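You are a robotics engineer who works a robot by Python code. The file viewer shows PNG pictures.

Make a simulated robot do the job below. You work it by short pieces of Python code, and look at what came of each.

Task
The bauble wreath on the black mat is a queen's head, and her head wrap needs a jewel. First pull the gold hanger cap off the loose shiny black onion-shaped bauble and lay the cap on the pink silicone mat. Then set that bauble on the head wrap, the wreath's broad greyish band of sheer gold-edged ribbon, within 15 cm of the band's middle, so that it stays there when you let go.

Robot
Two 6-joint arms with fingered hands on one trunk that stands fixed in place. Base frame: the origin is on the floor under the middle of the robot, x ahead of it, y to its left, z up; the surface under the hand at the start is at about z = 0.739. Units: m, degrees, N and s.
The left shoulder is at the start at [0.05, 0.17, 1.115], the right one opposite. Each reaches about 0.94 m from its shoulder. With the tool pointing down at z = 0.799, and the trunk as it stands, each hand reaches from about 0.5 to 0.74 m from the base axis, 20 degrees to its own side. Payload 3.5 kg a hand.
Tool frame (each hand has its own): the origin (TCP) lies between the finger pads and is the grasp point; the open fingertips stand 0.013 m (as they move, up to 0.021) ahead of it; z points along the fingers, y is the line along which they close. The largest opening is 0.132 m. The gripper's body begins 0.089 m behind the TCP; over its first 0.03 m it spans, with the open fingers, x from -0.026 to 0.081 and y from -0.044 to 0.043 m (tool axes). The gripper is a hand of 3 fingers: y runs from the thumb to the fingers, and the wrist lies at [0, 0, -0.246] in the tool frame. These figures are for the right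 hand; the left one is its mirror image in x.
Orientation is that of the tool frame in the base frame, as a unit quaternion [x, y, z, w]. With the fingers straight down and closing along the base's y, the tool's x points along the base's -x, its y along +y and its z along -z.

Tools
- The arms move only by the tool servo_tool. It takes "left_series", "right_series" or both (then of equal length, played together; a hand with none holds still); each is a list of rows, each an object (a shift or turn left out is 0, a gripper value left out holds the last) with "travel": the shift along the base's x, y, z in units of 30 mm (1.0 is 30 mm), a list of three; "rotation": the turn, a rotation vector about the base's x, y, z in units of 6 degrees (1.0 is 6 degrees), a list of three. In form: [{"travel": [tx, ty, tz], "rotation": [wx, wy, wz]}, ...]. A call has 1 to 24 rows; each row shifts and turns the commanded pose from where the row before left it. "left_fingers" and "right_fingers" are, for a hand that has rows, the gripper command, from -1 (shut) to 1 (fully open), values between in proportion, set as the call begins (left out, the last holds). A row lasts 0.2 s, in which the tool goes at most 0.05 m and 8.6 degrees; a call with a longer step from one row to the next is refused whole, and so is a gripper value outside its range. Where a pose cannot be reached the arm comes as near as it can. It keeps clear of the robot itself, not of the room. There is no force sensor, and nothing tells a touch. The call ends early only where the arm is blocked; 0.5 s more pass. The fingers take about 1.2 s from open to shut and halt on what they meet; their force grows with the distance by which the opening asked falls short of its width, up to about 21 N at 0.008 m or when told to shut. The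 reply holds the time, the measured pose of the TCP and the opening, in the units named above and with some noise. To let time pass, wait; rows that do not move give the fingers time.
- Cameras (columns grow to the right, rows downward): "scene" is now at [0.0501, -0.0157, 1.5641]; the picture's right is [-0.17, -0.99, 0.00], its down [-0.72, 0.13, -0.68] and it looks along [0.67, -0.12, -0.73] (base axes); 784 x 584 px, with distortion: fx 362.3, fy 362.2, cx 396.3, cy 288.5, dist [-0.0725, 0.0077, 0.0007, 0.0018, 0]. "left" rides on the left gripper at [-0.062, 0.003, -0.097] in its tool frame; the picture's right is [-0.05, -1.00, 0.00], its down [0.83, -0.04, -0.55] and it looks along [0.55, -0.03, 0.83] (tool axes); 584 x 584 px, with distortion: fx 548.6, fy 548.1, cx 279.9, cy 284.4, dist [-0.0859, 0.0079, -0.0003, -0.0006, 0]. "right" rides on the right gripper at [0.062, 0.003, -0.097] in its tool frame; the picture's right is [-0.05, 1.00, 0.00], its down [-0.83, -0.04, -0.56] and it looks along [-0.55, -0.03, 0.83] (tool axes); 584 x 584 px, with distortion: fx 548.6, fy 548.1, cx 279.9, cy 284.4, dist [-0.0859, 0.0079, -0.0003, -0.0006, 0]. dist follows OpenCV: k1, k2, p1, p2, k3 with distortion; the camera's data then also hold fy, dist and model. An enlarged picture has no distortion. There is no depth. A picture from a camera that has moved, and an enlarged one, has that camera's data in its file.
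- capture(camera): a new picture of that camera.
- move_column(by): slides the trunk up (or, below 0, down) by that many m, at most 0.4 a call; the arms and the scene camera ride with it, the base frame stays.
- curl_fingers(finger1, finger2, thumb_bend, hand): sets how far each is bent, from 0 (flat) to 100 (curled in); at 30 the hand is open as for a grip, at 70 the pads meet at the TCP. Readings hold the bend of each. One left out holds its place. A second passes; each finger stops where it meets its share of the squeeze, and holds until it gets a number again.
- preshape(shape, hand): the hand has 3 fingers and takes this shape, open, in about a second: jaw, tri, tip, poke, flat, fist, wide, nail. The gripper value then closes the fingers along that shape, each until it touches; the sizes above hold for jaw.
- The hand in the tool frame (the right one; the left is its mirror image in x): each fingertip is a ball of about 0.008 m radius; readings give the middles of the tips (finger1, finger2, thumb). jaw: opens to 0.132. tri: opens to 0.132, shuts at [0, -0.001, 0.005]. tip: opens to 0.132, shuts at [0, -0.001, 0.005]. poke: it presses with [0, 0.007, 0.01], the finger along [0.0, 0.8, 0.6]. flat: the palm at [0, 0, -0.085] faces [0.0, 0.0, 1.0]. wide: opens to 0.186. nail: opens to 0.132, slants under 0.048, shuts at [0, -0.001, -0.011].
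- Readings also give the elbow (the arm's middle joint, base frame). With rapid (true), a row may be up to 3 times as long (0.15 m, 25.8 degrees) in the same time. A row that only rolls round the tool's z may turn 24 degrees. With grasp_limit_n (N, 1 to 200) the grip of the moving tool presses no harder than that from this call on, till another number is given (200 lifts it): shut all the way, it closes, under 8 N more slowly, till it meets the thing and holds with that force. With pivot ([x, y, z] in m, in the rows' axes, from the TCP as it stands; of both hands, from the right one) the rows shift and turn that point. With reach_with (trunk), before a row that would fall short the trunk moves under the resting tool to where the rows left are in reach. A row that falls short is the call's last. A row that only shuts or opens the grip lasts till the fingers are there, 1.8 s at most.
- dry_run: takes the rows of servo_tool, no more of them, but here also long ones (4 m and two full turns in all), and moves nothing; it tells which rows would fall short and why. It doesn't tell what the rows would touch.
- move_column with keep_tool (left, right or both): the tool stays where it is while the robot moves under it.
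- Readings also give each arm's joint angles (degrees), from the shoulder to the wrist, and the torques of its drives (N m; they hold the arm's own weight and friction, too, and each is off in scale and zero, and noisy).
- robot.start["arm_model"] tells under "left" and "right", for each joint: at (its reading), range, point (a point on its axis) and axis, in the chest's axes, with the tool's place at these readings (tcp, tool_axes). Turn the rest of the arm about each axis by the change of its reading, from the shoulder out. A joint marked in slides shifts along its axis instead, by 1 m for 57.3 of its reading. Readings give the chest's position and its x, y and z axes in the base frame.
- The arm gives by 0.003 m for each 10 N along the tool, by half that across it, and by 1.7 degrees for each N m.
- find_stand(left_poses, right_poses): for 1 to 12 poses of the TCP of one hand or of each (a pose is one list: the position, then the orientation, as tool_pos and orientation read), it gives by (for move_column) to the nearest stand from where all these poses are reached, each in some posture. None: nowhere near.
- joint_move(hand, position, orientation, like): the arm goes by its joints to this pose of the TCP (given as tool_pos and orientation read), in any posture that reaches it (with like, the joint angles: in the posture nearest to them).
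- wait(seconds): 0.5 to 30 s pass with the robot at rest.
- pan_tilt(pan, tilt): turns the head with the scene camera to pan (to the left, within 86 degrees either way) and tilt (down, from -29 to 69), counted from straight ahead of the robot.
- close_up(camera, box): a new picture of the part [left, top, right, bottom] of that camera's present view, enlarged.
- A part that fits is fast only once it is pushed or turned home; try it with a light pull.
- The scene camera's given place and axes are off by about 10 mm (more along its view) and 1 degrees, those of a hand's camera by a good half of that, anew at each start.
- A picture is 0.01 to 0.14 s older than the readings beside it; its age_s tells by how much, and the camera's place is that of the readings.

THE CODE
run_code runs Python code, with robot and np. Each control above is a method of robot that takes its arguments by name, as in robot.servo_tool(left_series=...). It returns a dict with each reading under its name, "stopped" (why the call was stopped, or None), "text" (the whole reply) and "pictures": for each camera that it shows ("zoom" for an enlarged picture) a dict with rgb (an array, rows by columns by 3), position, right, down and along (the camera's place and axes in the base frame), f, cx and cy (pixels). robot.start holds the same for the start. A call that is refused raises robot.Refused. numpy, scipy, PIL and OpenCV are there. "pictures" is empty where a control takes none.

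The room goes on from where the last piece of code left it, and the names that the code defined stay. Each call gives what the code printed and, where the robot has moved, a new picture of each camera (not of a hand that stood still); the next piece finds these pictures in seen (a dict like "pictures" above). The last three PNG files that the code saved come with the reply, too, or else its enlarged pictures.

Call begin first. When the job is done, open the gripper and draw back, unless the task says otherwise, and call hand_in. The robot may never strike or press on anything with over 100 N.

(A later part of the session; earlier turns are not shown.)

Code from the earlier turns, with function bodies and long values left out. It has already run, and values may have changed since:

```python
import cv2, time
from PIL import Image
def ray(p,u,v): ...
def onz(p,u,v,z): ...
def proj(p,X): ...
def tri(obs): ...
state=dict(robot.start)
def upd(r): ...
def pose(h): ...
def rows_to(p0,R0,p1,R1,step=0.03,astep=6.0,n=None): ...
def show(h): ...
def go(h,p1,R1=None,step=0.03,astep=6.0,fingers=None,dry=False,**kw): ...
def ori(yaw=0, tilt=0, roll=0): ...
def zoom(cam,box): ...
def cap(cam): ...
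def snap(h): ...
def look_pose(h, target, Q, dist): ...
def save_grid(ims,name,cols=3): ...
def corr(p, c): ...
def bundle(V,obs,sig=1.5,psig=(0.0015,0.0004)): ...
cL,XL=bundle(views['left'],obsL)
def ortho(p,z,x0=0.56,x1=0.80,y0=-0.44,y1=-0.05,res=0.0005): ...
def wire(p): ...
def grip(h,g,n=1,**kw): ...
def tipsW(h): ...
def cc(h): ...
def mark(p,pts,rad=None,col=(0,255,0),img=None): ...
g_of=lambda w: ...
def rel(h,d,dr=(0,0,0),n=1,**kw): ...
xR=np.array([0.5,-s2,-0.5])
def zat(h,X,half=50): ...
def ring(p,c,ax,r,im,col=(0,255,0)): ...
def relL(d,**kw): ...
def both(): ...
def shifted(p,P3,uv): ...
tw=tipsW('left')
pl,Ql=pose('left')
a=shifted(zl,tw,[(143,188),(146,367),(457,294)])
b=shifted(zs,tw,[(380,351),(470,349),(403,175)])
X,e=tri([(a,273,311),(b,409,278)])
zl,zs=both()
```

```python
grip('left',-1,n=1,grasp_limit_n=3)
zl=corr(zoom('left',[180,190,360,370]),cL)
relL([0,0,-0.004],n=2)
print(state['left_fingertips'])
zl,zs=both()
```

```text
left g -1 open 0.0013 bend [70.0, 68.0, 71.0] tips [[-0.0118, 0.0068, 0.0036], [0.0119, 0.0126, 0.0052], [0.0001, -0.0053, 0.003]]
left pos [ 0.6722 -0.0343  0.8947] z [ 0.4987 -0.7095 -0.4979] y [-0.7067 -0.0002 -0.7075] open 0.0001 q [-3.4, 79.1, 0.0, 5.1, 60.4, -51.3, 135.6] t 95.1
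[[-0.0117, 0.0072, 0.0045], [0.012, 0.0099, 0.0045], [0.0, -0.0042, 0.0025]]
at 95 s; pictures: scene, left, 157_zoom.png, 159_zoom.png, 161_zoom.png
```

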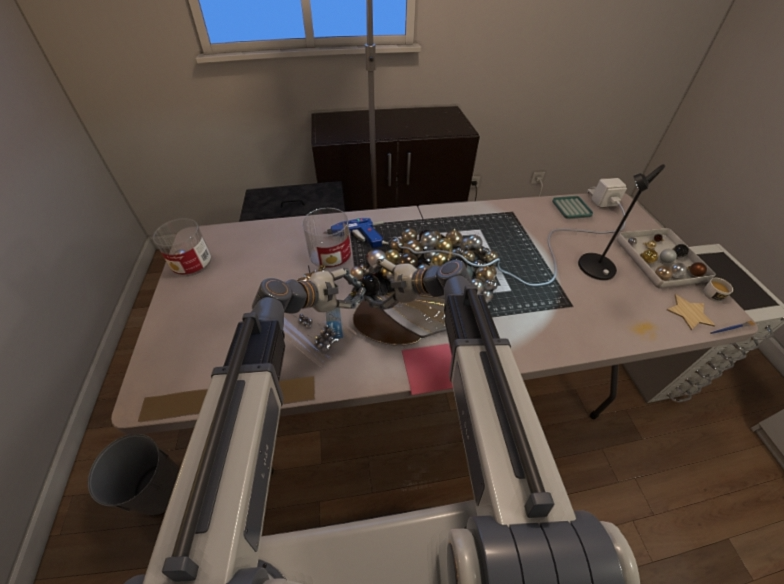

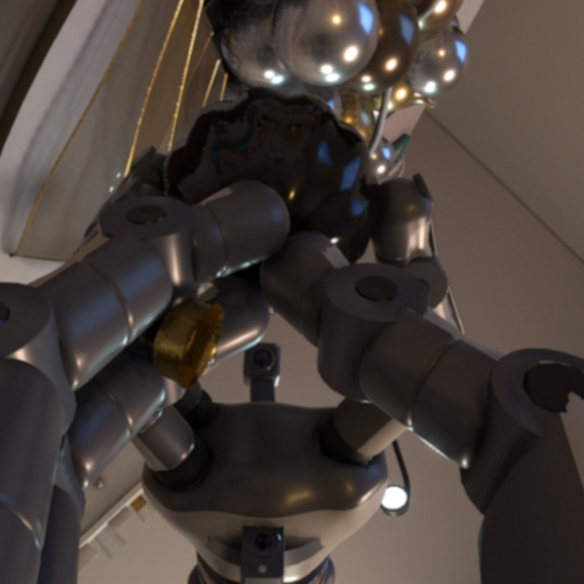

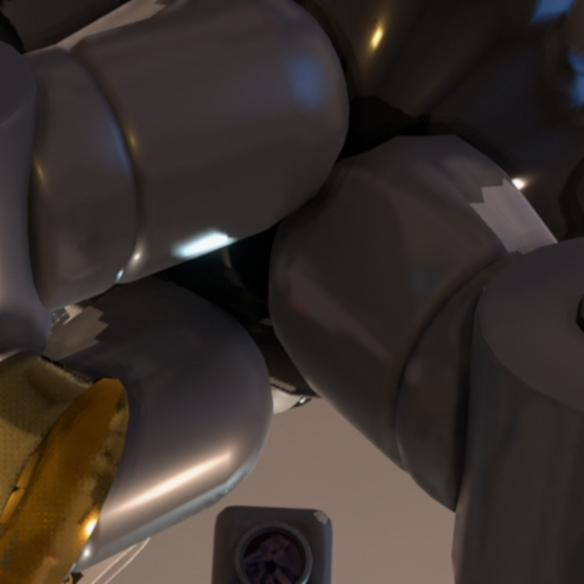

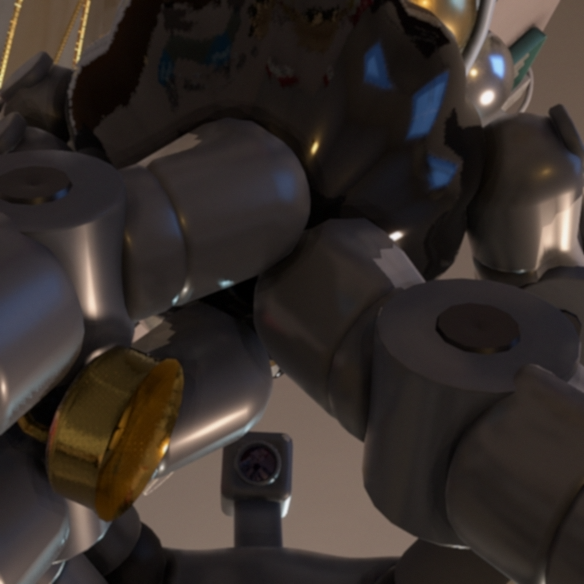

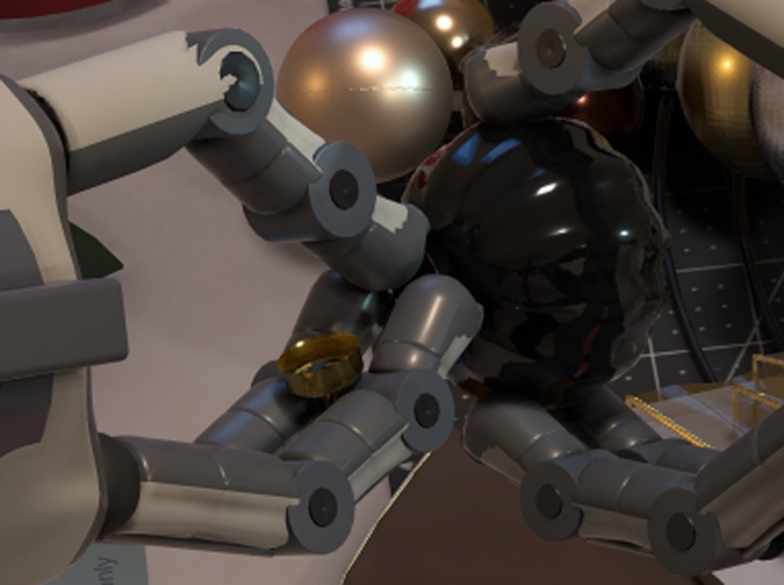

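```python
rel('right',xR*0.02+[0,0,0.004],n=4)
rel('right',[0.0,-0.20,0.08],n=14)
pl,Ql=pose('left')
for nm,Q in [('now',Ql),('a',ori(-55,55,-75)),('b',ori(-55,45,-78)),('c',ori(-55,20,-75))]: print(nm,'gravity in tool',Q.inv().apply([0,0,-1]))
MAT=np.array([0.504,-0.197,0.742])
def dry_path(h,wps):
    p,Q=pose(h); rows=[]
    for p1,Q1,n in wps: rows+=rows_to(p,Q,p1,Q1,n=n); p,Q=np.array(p1),Q1
    print(robot.dry_run(**{h+'_series':rows})['text'])
dry_path('left',[([0.66,-0.04,0.87],ori(-55,55,-75),3),([0.59,-0.12,0.81],ori(-55,55,-75),4),([0.515,-0.19,0.79],ori(-55,53,-75),4),([0.51,-0.195,0.77],ori(-55,50,-75),2),([0.51,-0.2,0.762],ori(-55,5,-70),6)])
zl=zoom('left',[110,230,310,430])
```

```text
right pos [ 0.6988 -0.0854  0.8683] z [ 0.5031  0.7048 -0.5001] y [-0.7034 -0.0023 -0.7108] open 0.0504 q [9.6, 77.0, 0.0, 7.2, 62.7, -61.3, 126.1] t 96.3
right pos [ 0.6989 -0.2855  0.947 ] z [ 0.5031  0.7048 -0.5001] y [-0.7034 -0.0023 -0.7108] open 0.0504 q [28.9, 85.8, 0.0, 10.3, 60.3, -82.2, 124.6] t 99.7
now gravity in tool [-0.5015  0.7075  0.4979]
a gravity in tool [0.212  0.7912 0.5736]
b gravity in tool [0.147  0.6917 0.7071]
c gravity in tool [0.0885 0.3304 0.9397]
every row is in reach
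left fingertips at the last pose, as now bent (base frame): [[0.521, -0.191, 0.757], [0.497, -0.195, 0.756], [0.511, -0.202, 0.76]]
at 100 s; pictures: scene, right, 166_zoom.png
```

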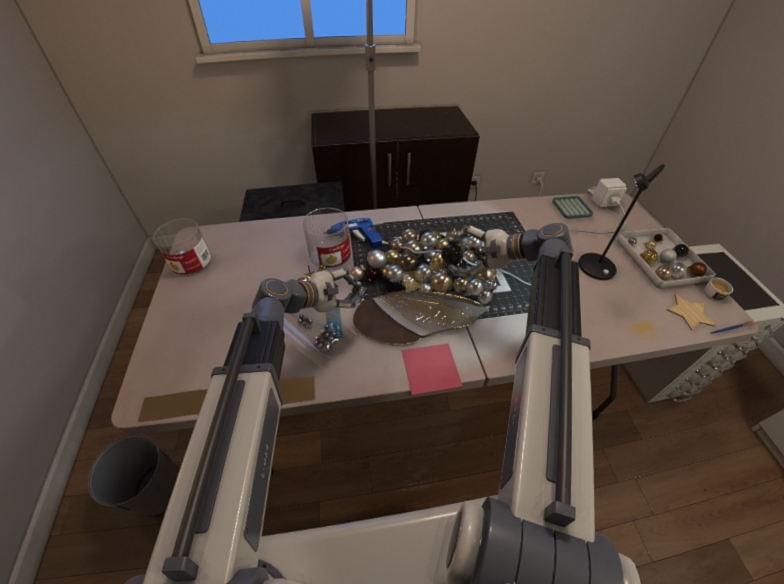

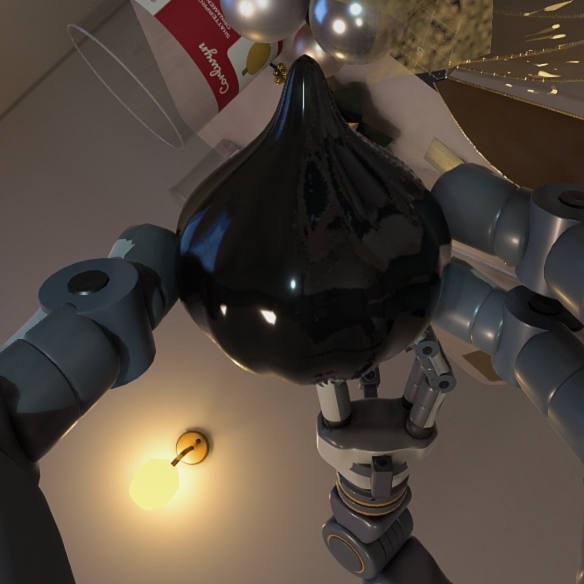

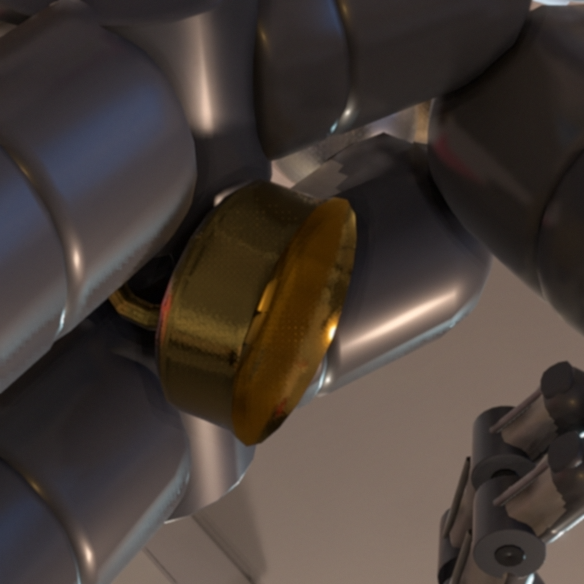

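```python
grip('right',-1,n=1,grasp_limit_n=8)
def slow(h,p1,Q1,step=0.008,astep=2.0):
    # one call, eased in and out
    p0,Q0=pose(h); dp=np.array(p1)-p0; dr=np.degrees((Q1*Q0.inv()).as_rotvec())
    n=int(np.clip(np.ceil(1.3*max(np.linalg.norm(dp)/step,np.linalg.norm(dr)/astep)),2,24))
    w=np.minimum(1,np.minimum(np.arange(1,n+1),np.arange(n,0,-1))/4); w=w/w.sum()
    r=upd(robot.servo_tool(**{h+'_series':[dict(travel=list(map(float,dp*k/0.03)),rotation=list(map(float,dr*k/6))) for k in w]})); show(h); return r
slow('left',[0.655,-0.045,0.85],ori(-55,58,-92))
zl=zoom('left',[110,230,310,430])
```

```text
right g -1 open 0.0512 bend [55.0, 55.0, 55.0] tips [[0.0114, 0.0339, 0.0052], [-0.0117, 0.0333, 0.0047], [-0.0008, -0.0359, 0.0033]]
left pos [ 0.6557 -0.0439  0.8511] z [ 0.4846 -0.6979 -0.5274] y [-0.3335  0.4099 -0.849 ] open 0.0001 q [-4.9, 74.7, 0.0, 4.8, 60.9, -48.6, 99.8] t 104.9
at 105 s; pictures: scene, left, 170_zoom.png
```

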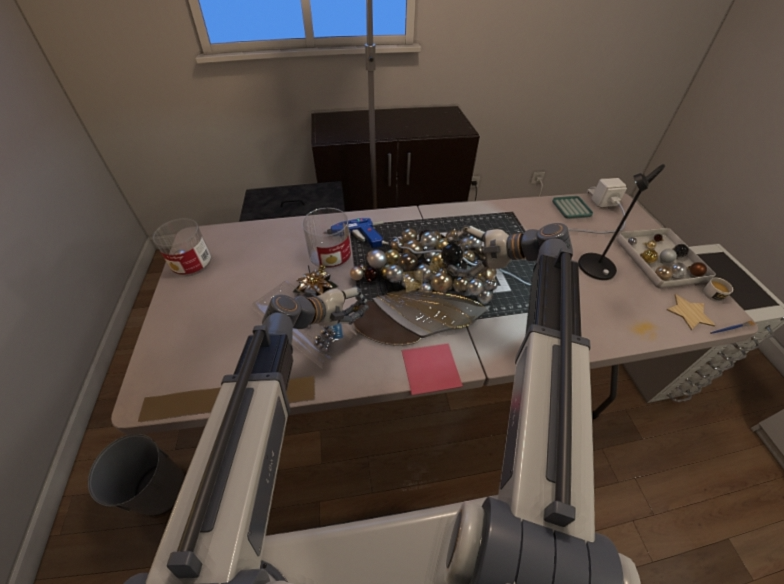

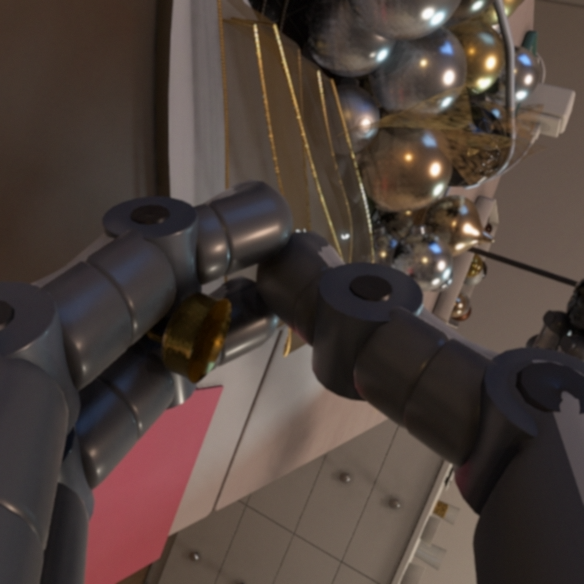

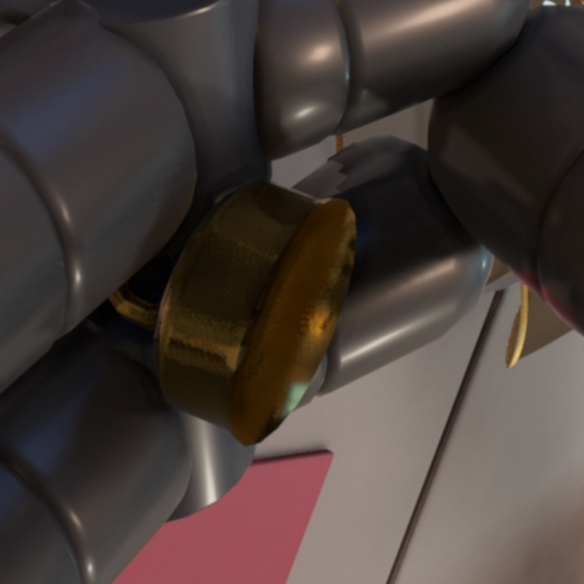

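```python
dry_path('left',[([0.58,-0.12,0.81],ori(-55,56,-92),4),([0.512,-0.2,0.79],ori(-55,53,-92),4),([0.512,-0.205,0.77],ori(-55,48,-92),2),([0.51,-0.2,0.762],ori(-55,0,-92),8)])
slow('left',[0.58,-0.12,0.81],ori(-55,56,-92))
Lside=cc('left')
slow('left',[0.514,-0.203,0.79],ori(-55,52,-92))
s=cap('scene'); zs=zoom('scene',[370,305,490,400])
```

```text
every row is in reach
left fingertips at the last pose, as now bent (base frame): [[0.515, -0.188, 0.757], [0.495, -0.201, 0.757], [0.511, -0.202, 0.759]]
left pos [ 0.5792 -0.1216  0.8093] z [ 0.4762 -0.6759 -0.5624] y [-0.347   0.4433 -0.8265] open 0.0001 q [-16.8, 68.9, 0.0, 2.3, 60.4, -35.9, 102.8] t 109.0
left pos [ 0.515  -0.202   0.7889] z [ 0.4533 -0.6493 -0.6107] y [-0.3778  0.4805 -0.7914] open 0.0001 q [-31.0, 67.1, 0.0, 1.5, 48.7, -25.3, 120.9] t 113.1
at 113 s; pictures: scene, left, 177_zoom.png
```

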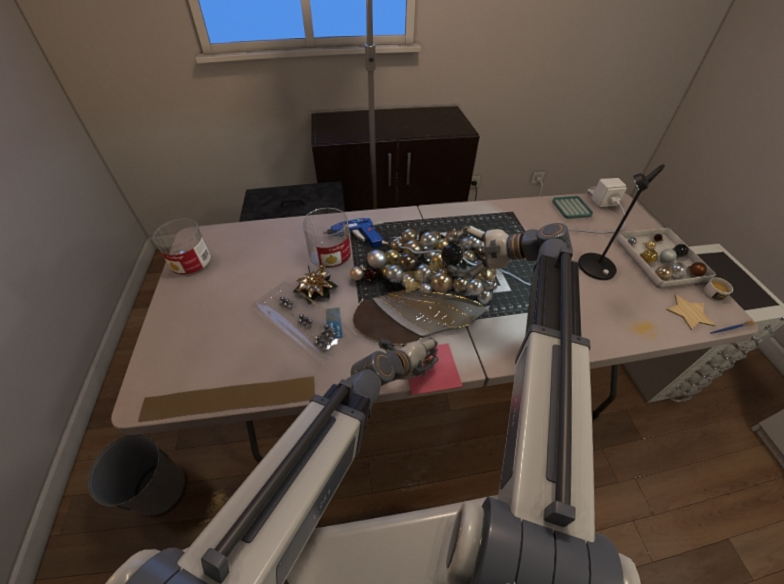

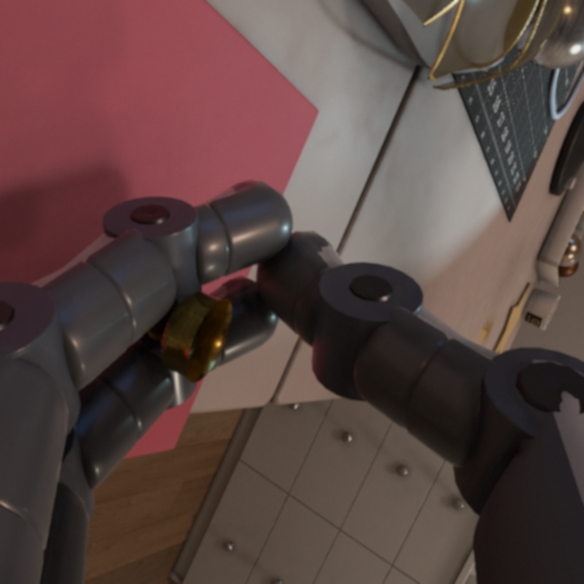

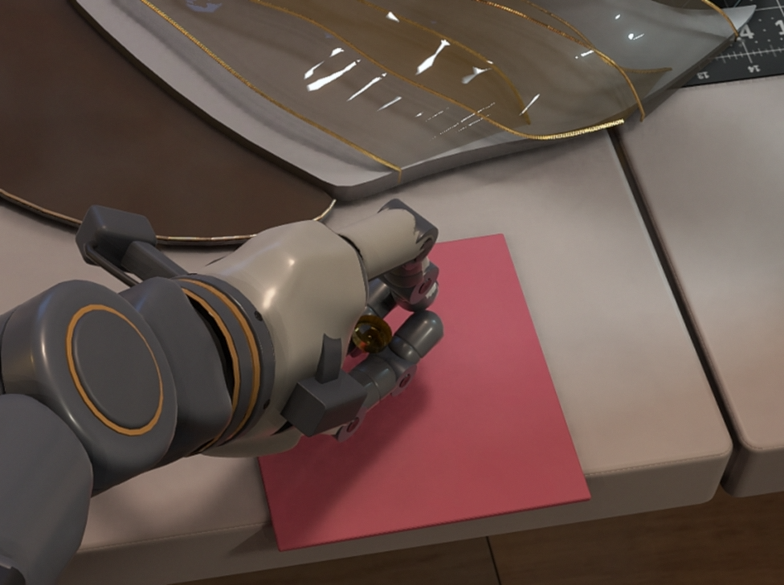

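```python
slow('left',[0.519,-0.203,0.768],ori(-55,42,-92))
a=cc('left')
slow('left',[0.519,-0.201,0.762],ori(-55,20,-92))
b=cc('left')
zs=zoom('scene',[385,320,475,390])
save_grid([a['rgb'],b['rgb']],'grid.png',2)
```

```text
left pos [ 0.52   -0.2027  0.7693] z [ 0.3851 -0.5496 -0.7414] y [-0.4549  0.5859 -0.6707] open 0.0001 q [-32.4, 70.0, 0.0, 2.9, 28.0, -33.3, 141.0] t 114.7
left pos [ 0.5176 -0.2009  0.7609] z [ 0.1954 -0.2736 -0.9418] y [-0.5672  0.7519 -0.3361] open 0.0001 q [-35.9, 76.9, 0.0, 6.4, 7.3, -58.3, 160.0] t 118.2
at 118 s; pictures: scene, left, grid.png
```

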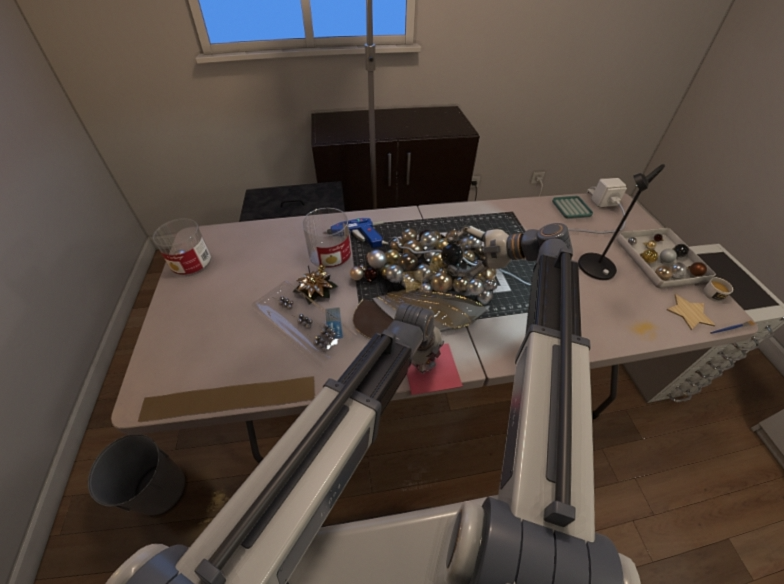

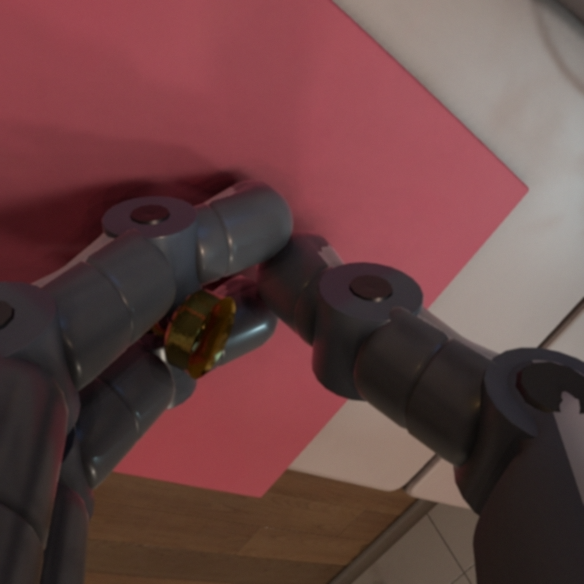

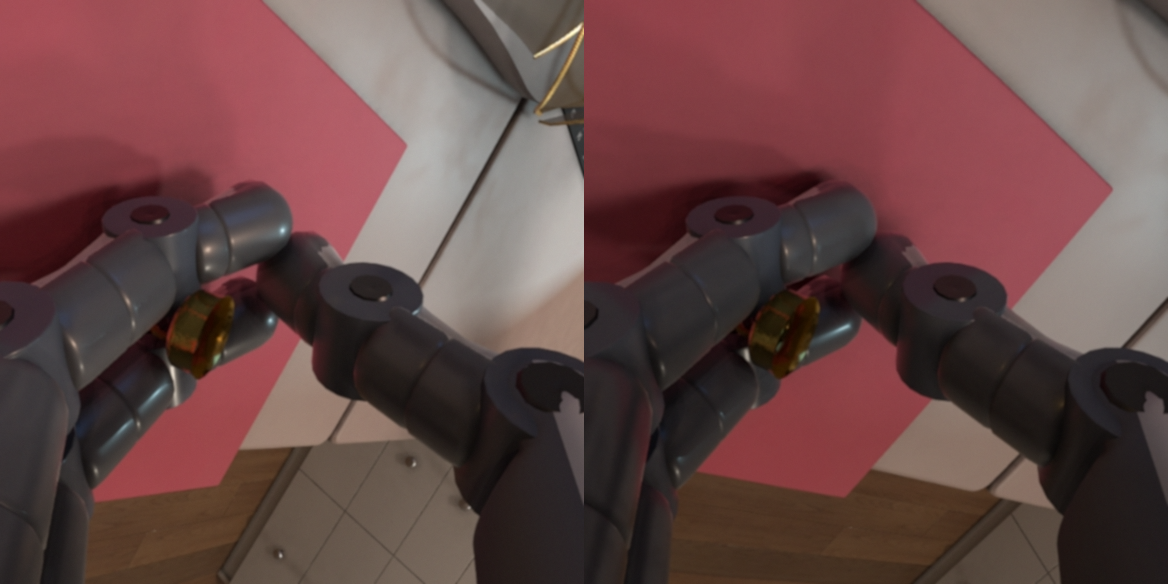

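```python
print(tipsW('left'),state['left_fingertips'])
print('mat corner',tri([(a,407,145),(b,528,188)]), onz(b,528,188,0.742))
slow('left',[0.519,-0.201,0.7615],ori(-55,-2,-92))
c=cc('left'); print(tipsW('left'))
```

```text
[[ 0.5245 -0.191   0.7546]
 [ 0.505  -0.2032  0.7531]
 [ 0.5199 -0.2043  0.7593]] [[-0.0115, 0.0056, 0.0046], [0.0114, 0.0081, 0.0055], [0.0002, -0.0033, 0.0029]]
mat corner (array([ 0.5678, -0.2625,  0.7399]), [0.0002325832357692156, 0.00023258323576906624]) [ 0.5676 -0.2598  0.742 ]
left pos [ 0.518  -0.2011  0.7612] z [-0.0228  0.024  -0.9995] y [-0.6027  0.7973  0.0329] open 0.0001 q [-38.6, 80.1, 0.0, 11.1, -0.3, -81.7, 165.7] t 121.4
[[ 0.5237 -0.1896  0.7567]
 [ 0.5039 -0.2014  0.756 ]
 [ 0.5198 -0.2038  0.7582]]
at 121 s; pictures: scene, left
```

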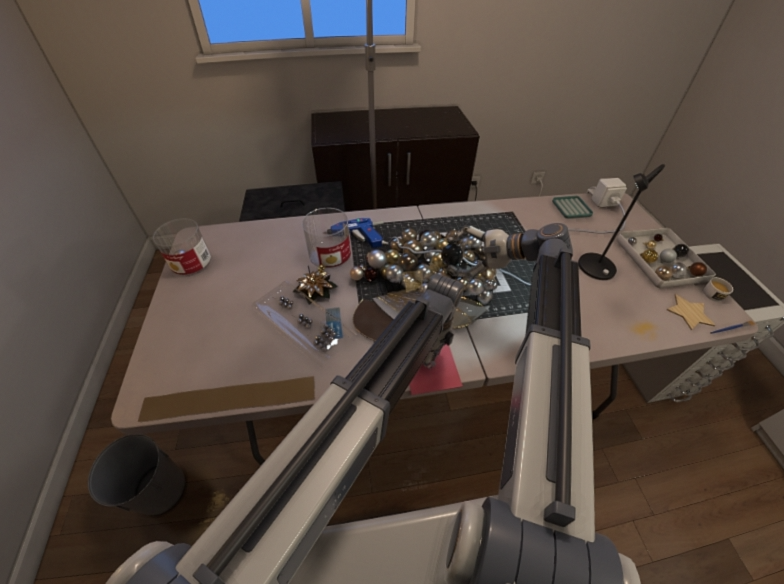

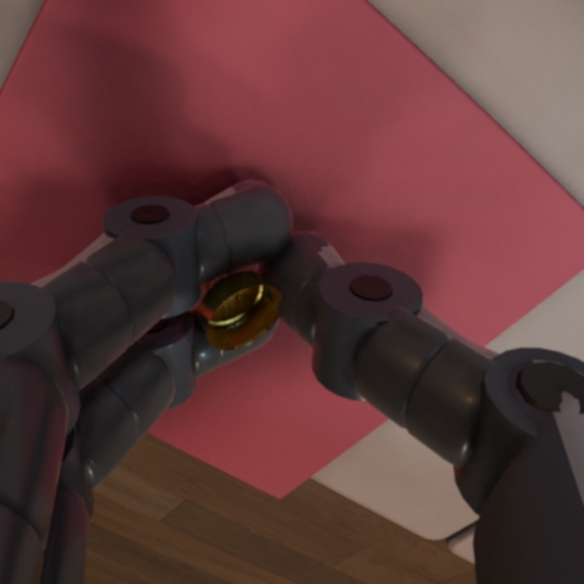

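```python
rel('left',[0,0,-0.004],n=2)
ims=[]
for w in [0.006,0.013,0.02]:
    grip('left',g_of(w)); ims.append(cap('left')['rgb'])
save_grid(ims,'grid.png')
```

```text
left pos [ 0.5204 -0.2021  0.7578] z [-0.0228  0.024  -0.9995] y [-0.6027  0.7973  0.0329] open 0.0001 q [-38.5, 79.7, 0.0, 11.2, -0.3, -81.4, 165.6] t 122.2
left g -0.9090909090909091 open 0.0046 bend [68.0, 68.0, 69.0] tips [[-0.0117, 0.0097, 0.0051], [0.0125, 0.0104, 0.0058], [0.0001, -0.0127, 0.0037]]
left g -0.803030303030303 open 0.0118 bend [66.0, 66.0, 66.0] tips [[-0.0119, 0.014, 0.0048], [0.0116, 0.0135, 0.005], [-0.0006, -0.0151, 0.0042]]
left g -0.696969696969697 open 0.0189 bend [64.0, 64.0, 64.0] tips [[-0.0116, 0.018, 0.0059], [0.0121, 0.0176, 0.0047], [-0.0005, -0.0186, 0.0039]]
at 124 s; pictures: scene, left, grid.png
```

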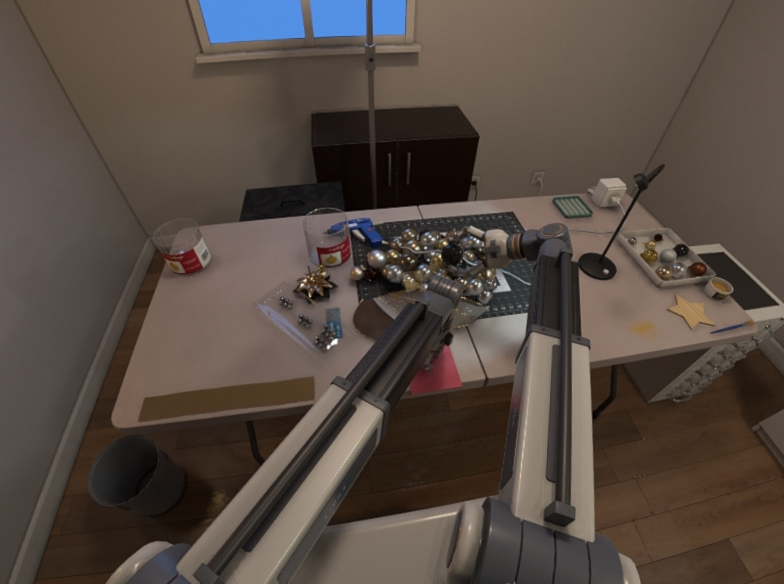

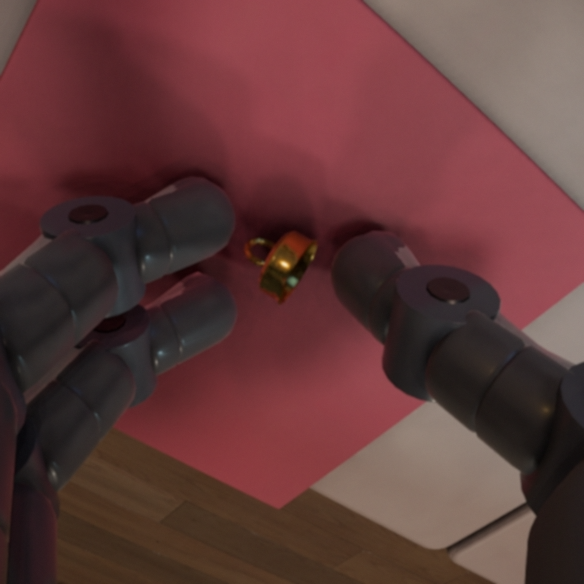

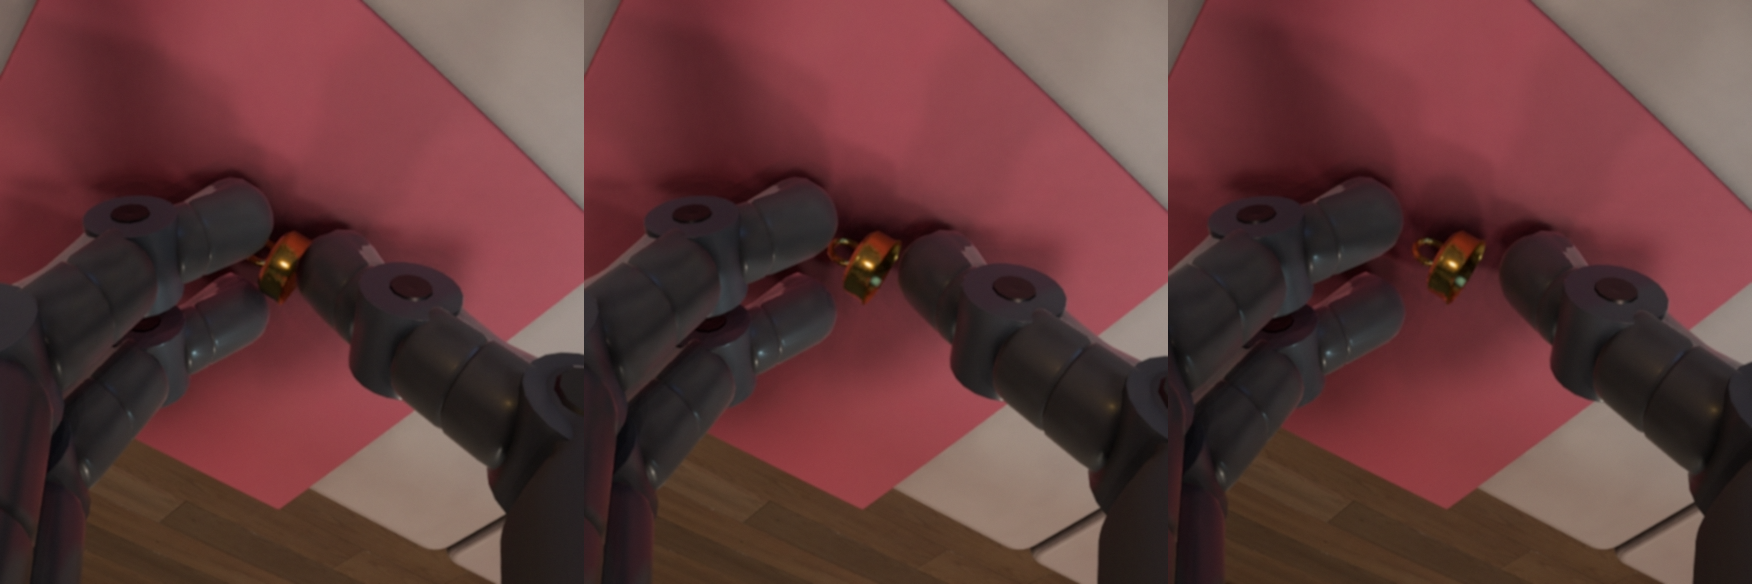

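```python
grip('left',g_of(0.04))
rel('left',[0,0,0.10],n=8)
a=cc('left')
go('left',[0.58,0.02,0.90],ori(-40,35,-90),fingers=1.0)
zs=zoom('scene',[340,270,500,400])
save_grid([a['rgb'],Lside['rgb']],'grid.png',2)
```

```text
left g -0.3939393939393939 open 0.0395 bend [58.0, 58.0, 58.0] tips [[-0.0125, 0.0279, 0.0052], [0.0118, 0.0285, 0.0058], [-0.0006, -0.0302, 0.004]]
left pos [ 0.5169 -0.2012  0.8578] z [-0.0196  0.0208 -0.9996] y [-0.6028  0.7974  0.0285] open 0.0396 q [-38.6, 89.1, 0.0, 10.5, -0.3, -90.7, 165.6] t 127.1
left pos [0.5816 0.0203 0.8994] z [ 0.4349 -0.3621 -0.8244] y [-0.6319  0.5295 -0.5659] open 0.1317 q [-8.0, 88.5, 0.0, 0.4, 20.3, -59.7, 142.3] t 129.2
at 129 s; pictures: scene, left, grid.png
```

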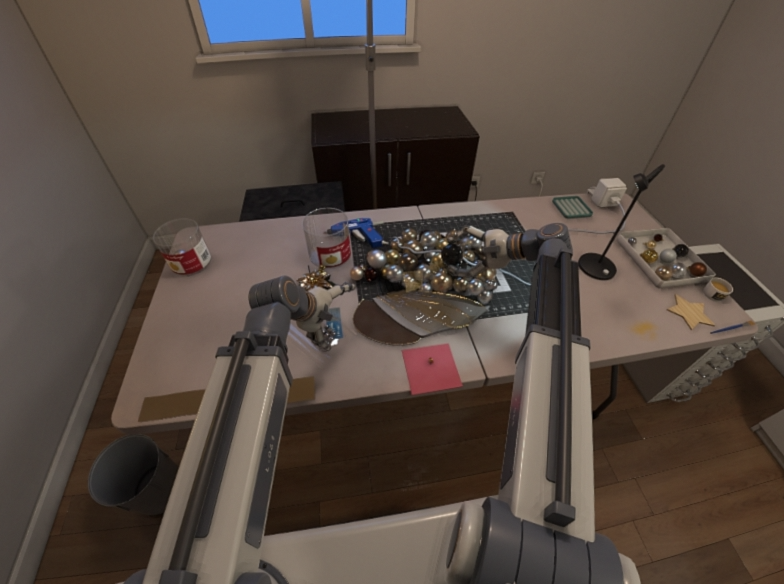

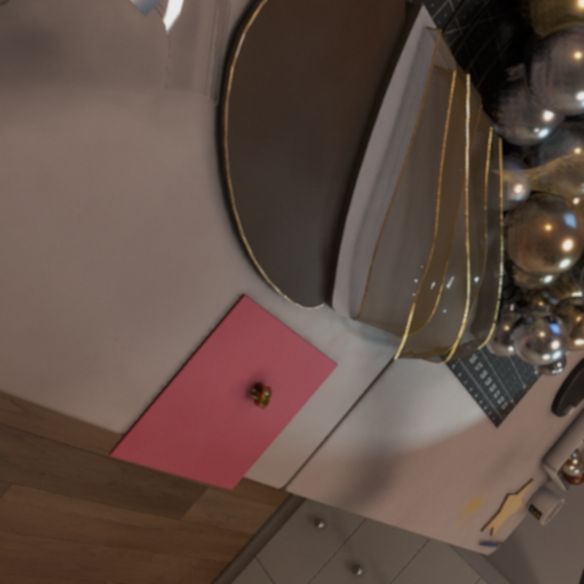

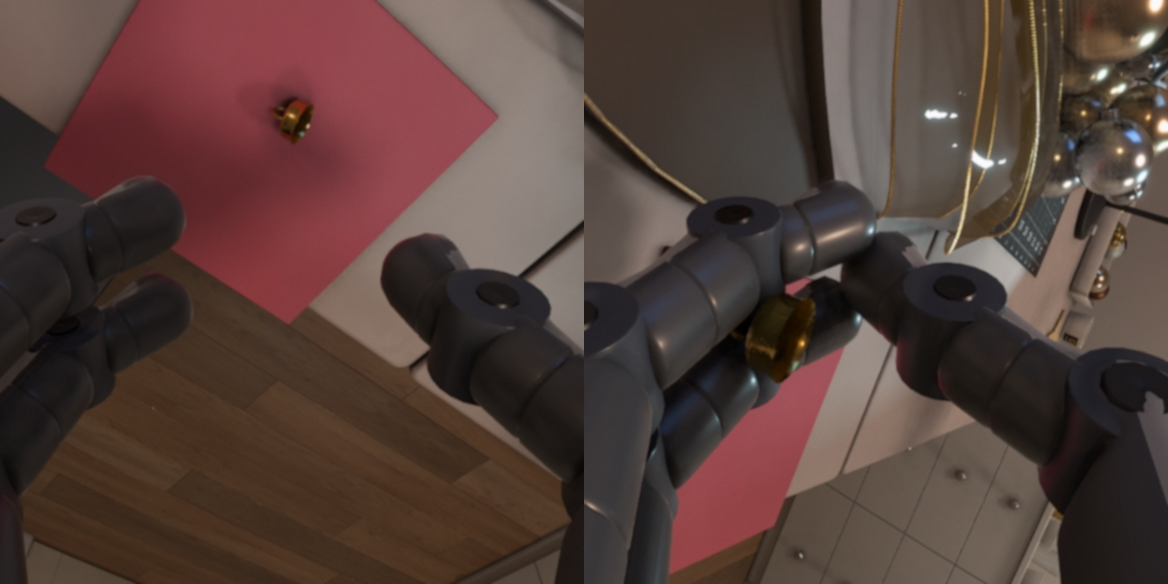

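```python
go('left',[0.60,-0.02,0.90],ori(-45,35,20),astep=8)
go('left',[0.60,-0.04,0.88],ori(-50,40,110),astep=8)
go('left',[0.60,-0.05,0.86],ori(-52,48,178),astep=8)
go('left',[0.58,-0.08,0.795],ori(-55,50,178),step=0.015)
SV=[cc('left')]
SVz=[corr(zoom('left',[60,120,560,420]),cL)]
```

```text
left pos [ 0.602  -0.0219  0.8999] z [ 0.4022 -0.4053 -0.8209] y [0.8655 0.4608 0.1965] open 0.1317 q [-11.4, 88.5, 0.0, 2.3, 21.6, -60.1, 29.9] t 132.5
left pos [ 0.5974 -0.0394  0.8791] z [ 0.4099 -0.4949 -0.7662] y [ 0.2014 -0.7702  0.6052] open 0.1317 q [-11.1, 84.2, 0.0, 2.1, 29.8, -55.1, -69.7] t 135.3
left pos [ 0.6007 -0.0498  0.8598] z [ 0.4597 -0.5845 -0.6686] y [-0.7716 -0.6356  0.0252] open 0.1317 q [-9.8, 78.7, 0.0, 1.8, 42.2, -47.6, -150.5] t 137.5
left pos [ 0.5795 -0.0801  0.7956] z [ 0.4431 -0.6234 -0.6442] y [-0.8037 -0.5946  0.0226] open 0.1317 q [-12.9, 69.6, 0.0, 2.3, 51.4, -40.6, -161.8] t 138.9
at 139 s; pictures: scene, left, 207_zoom.png
```

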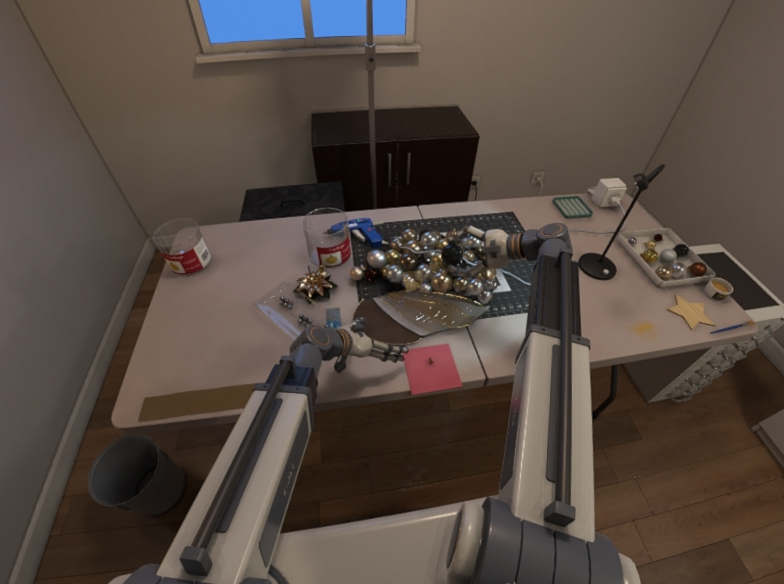

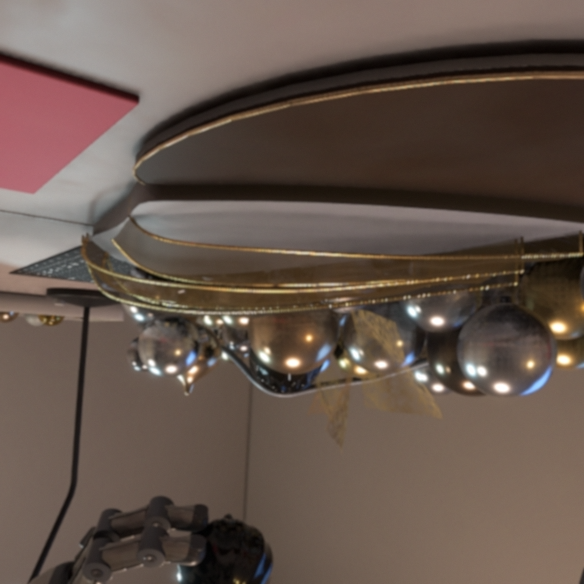

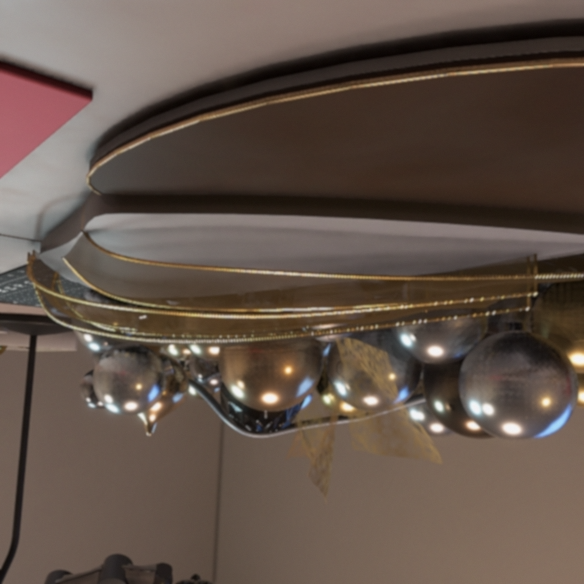

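```python
z_a=corr(zoom('left',[70,150,330,410]),cL); z_b=corr(zoom('left',[300,150,560,410]),cL)
def enh(im,g=1.8): return np.clip((im/255.)**0.75*255*1.25,0,255).astype(np.uint8)
Image.fromarray(enh(np.hstack([z_a['rgb'],z_b['rgb']])[::-1,::-1])).save('side1.png')
dry_path('left',[([0.58,-0.08,0.83],ori(-55,50,178),2),([0.565,-0.2,0.83],ori(-20,45,180),6),([0.565,-0.22,0.795],ori(-15,48,180),3)])
```

```text
every row is in reach
left fingertips at the last pose, as now bent (base frame): [[0.542, -0.29, 0.783], [0.558, -0.293, 0.801], [0.588, -0.148, 0.792]]
at 139 s; pictures: scene, side1.png
```

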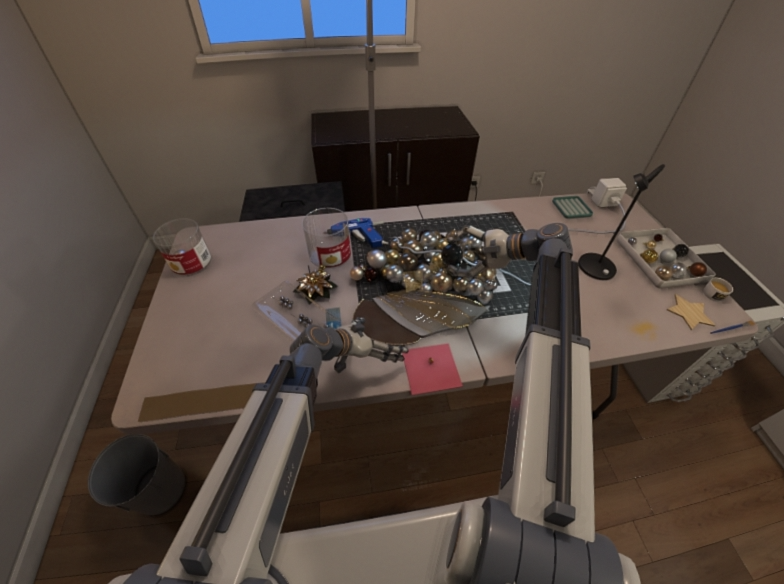

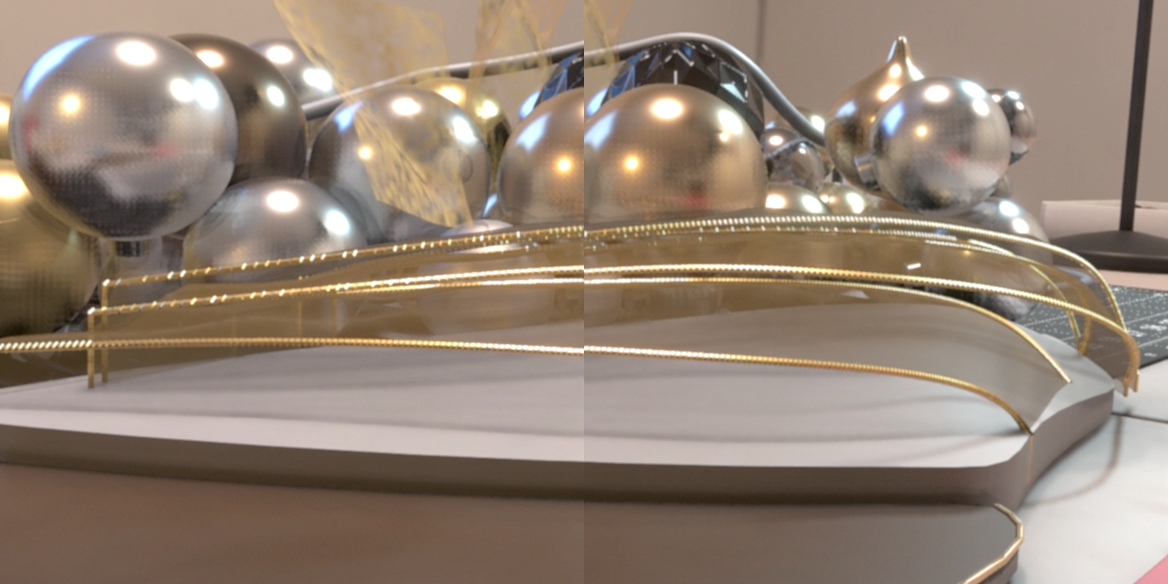

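```python
QP=ori(0,28,180)
go('right',[0.675,-0.26,0.92],QP,step=0.02,astep=5)
go('right',[0.672,-0.25,0.84],QP,step=0.012)
def sidez(half=110):
    p,Q=pose('right'); z=zat('left',p+[0,0,-0.015],half); return z
def up(z): return enh(z['rgb'][::-1,::-1])
z=sidez(); Image.fromarray(up(z)).save('side.png'); print(state['right_fingertips'])
```

```text
right pos [ 0.6729 -0.2587  0.9202] z [ 0.4697 -0.001  -0.8828] y [-0.0039 -1.     -0.001 ] open 0.0507 q [9.9, 92.8, 0.0, 5.4, 5.0, -65.2, 79.3] t 143.1
right pos [ 0.6732 -0.2512  0.8403] z [ 0.4676  0.0024 -0.8839] y [ 0.0024 -1.     -0.0015] open 0.0507 q [9.1, 83.8, 0.0, 5.6, 5.4, -56.3, 78.7] t 145.0
[[0.0119, 0.0346, 0.0052], [-0.0117, 0.0333, 0.0047], [-0.0008, -0.0359, 0.0033]]
at 145 s; pictures: scene, right, side.png
```

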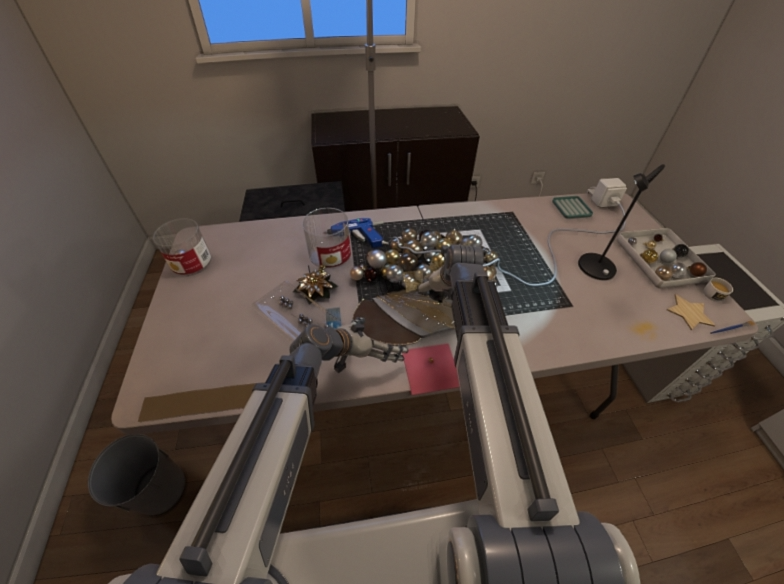

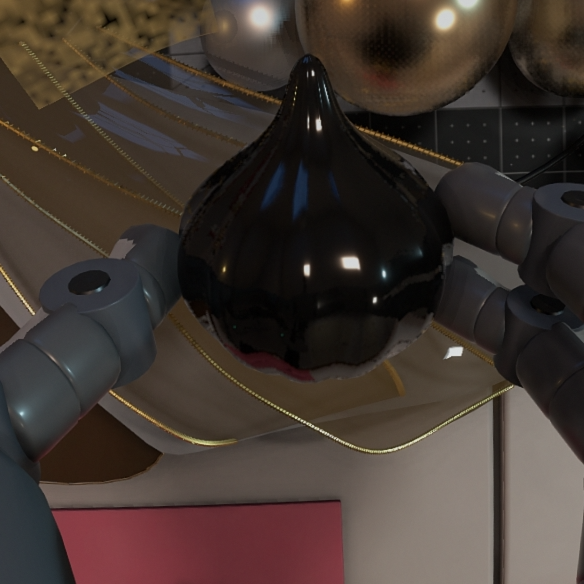

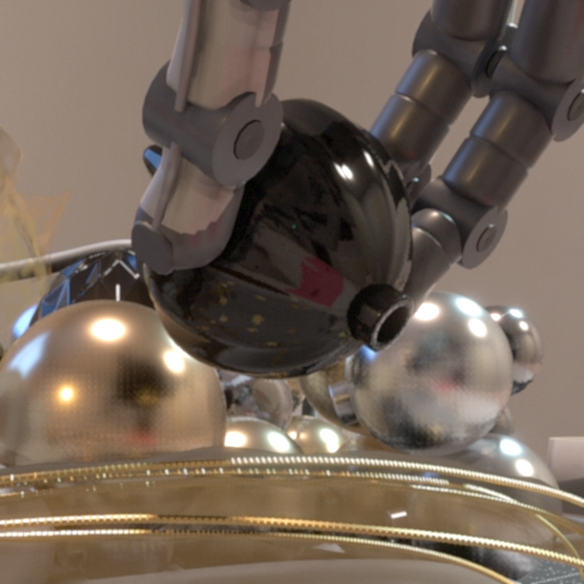

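```python
def track(ref,img,box,s=12):
    x0,y0,x1,y1=box
    g=lambda m: cv2.GaussianBlur(cv2.cvtColor(m,cv2.COLOR_RGB2GRAY).astype('f'),(0,0),1)
    A=g(ref)[y0:y1,x0:x1]; xa,ya=max(0,x0-s),max(0,y0-s); Bm=g(img)[ya:y1+s,xa:x1+s]
    m=cv2.matchTemplate(Bm,A,cv2.TM_CCOEFF_NORMED); i,j=np.unravel_index(m.argmax(),m.shape)
    di=dj=0
    if 0<i<m.shape[0]-1: di=(m[i-1,j]-m[i+1,j])/(2*(m[i-1,j]-2*m[i,j]+m[i+1,j]))
    if 0<j<m.shape[1]-1: dj=(m[i,j-1]-m[i,j+1])/(2*(m[i,j-1]-2*m[i,j]+m[i,j+1]))
    return np.array([xa+j+dj-x0,ya+i+di-y0])
BOX=[(62,268,116,298),(526,291,566,315),(280,60,330,130),(290,245,370,285)]
def qrel(h,d,n=1,**kw):
    return upd(robot.servo_tool(**{h+'_series':[dict(travel=list(map(float,np.array(d)/n/0.03))) for _ in range(n)]},**kw))
def probe(nsteps,dz=0.002,thr=1.2):
    ref=cap('right')['rgb']; t0=None
    for k in range(nsteps):
        qrel('right',[0,0,-dz]); im=cap('right')['rgb']
        d=[track(ref,im,b) for b in BOX]; tq=state['right_joint torques']
        print(np.array(state['right_tool_pos']),'tq',tq[1],tq[3],tq[5],'d',np.round(np.ravel(d),1))
        if t0 is None: t0=tq[1]
        if max(np.abs(d[0]).max(),np.abs(d[1]).max())>thr or tq[1]<t0-1.5 or state['stopped']: print('touch?'); break
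rel('right',[0,0,-0.011],n=3)
probe(9)
z=sidez(); Image.fromarray(up(z)).save('side.png')
```

```text
right pos [ 0.6739 -0.2513  0.8294] z [ 0.4697  0.0029 -0.8828] y [ 0.0044 -1.     -0.001 ] open 0.0507 q [9.2, 82.6, 0.0, 5.6, 5.5, -55.0, 78.5] t 145.9
[ 0.6725 -0.2515  0.8266] tq 12.09 -4.03 0.54 d [-0.   0.   0.1 -0.  -0.  -0.1 -0.   0. ]
[ 0.6745 -0.2516  0.825 ] tq 12.1 -4.05 0.54 d [-0.   0.   0.1 -0.   0.  -0.2 -0.   0.1]
[ 0.6738 -0.251   0.8241] tq 12.14 -3.91 0.39 d [ 0.   0.1  0.1 -0.   0.2 -0.1  0.2  0.2]
[ 0.6735 -0.251   0.8236] tq 10.48 -3.16 0.3 d [ 0.2  0.1  0.1 -0.   0.8  1.8  0.4  0.4]
touch?
at 148 s; pictures: scene, right, side.png
```

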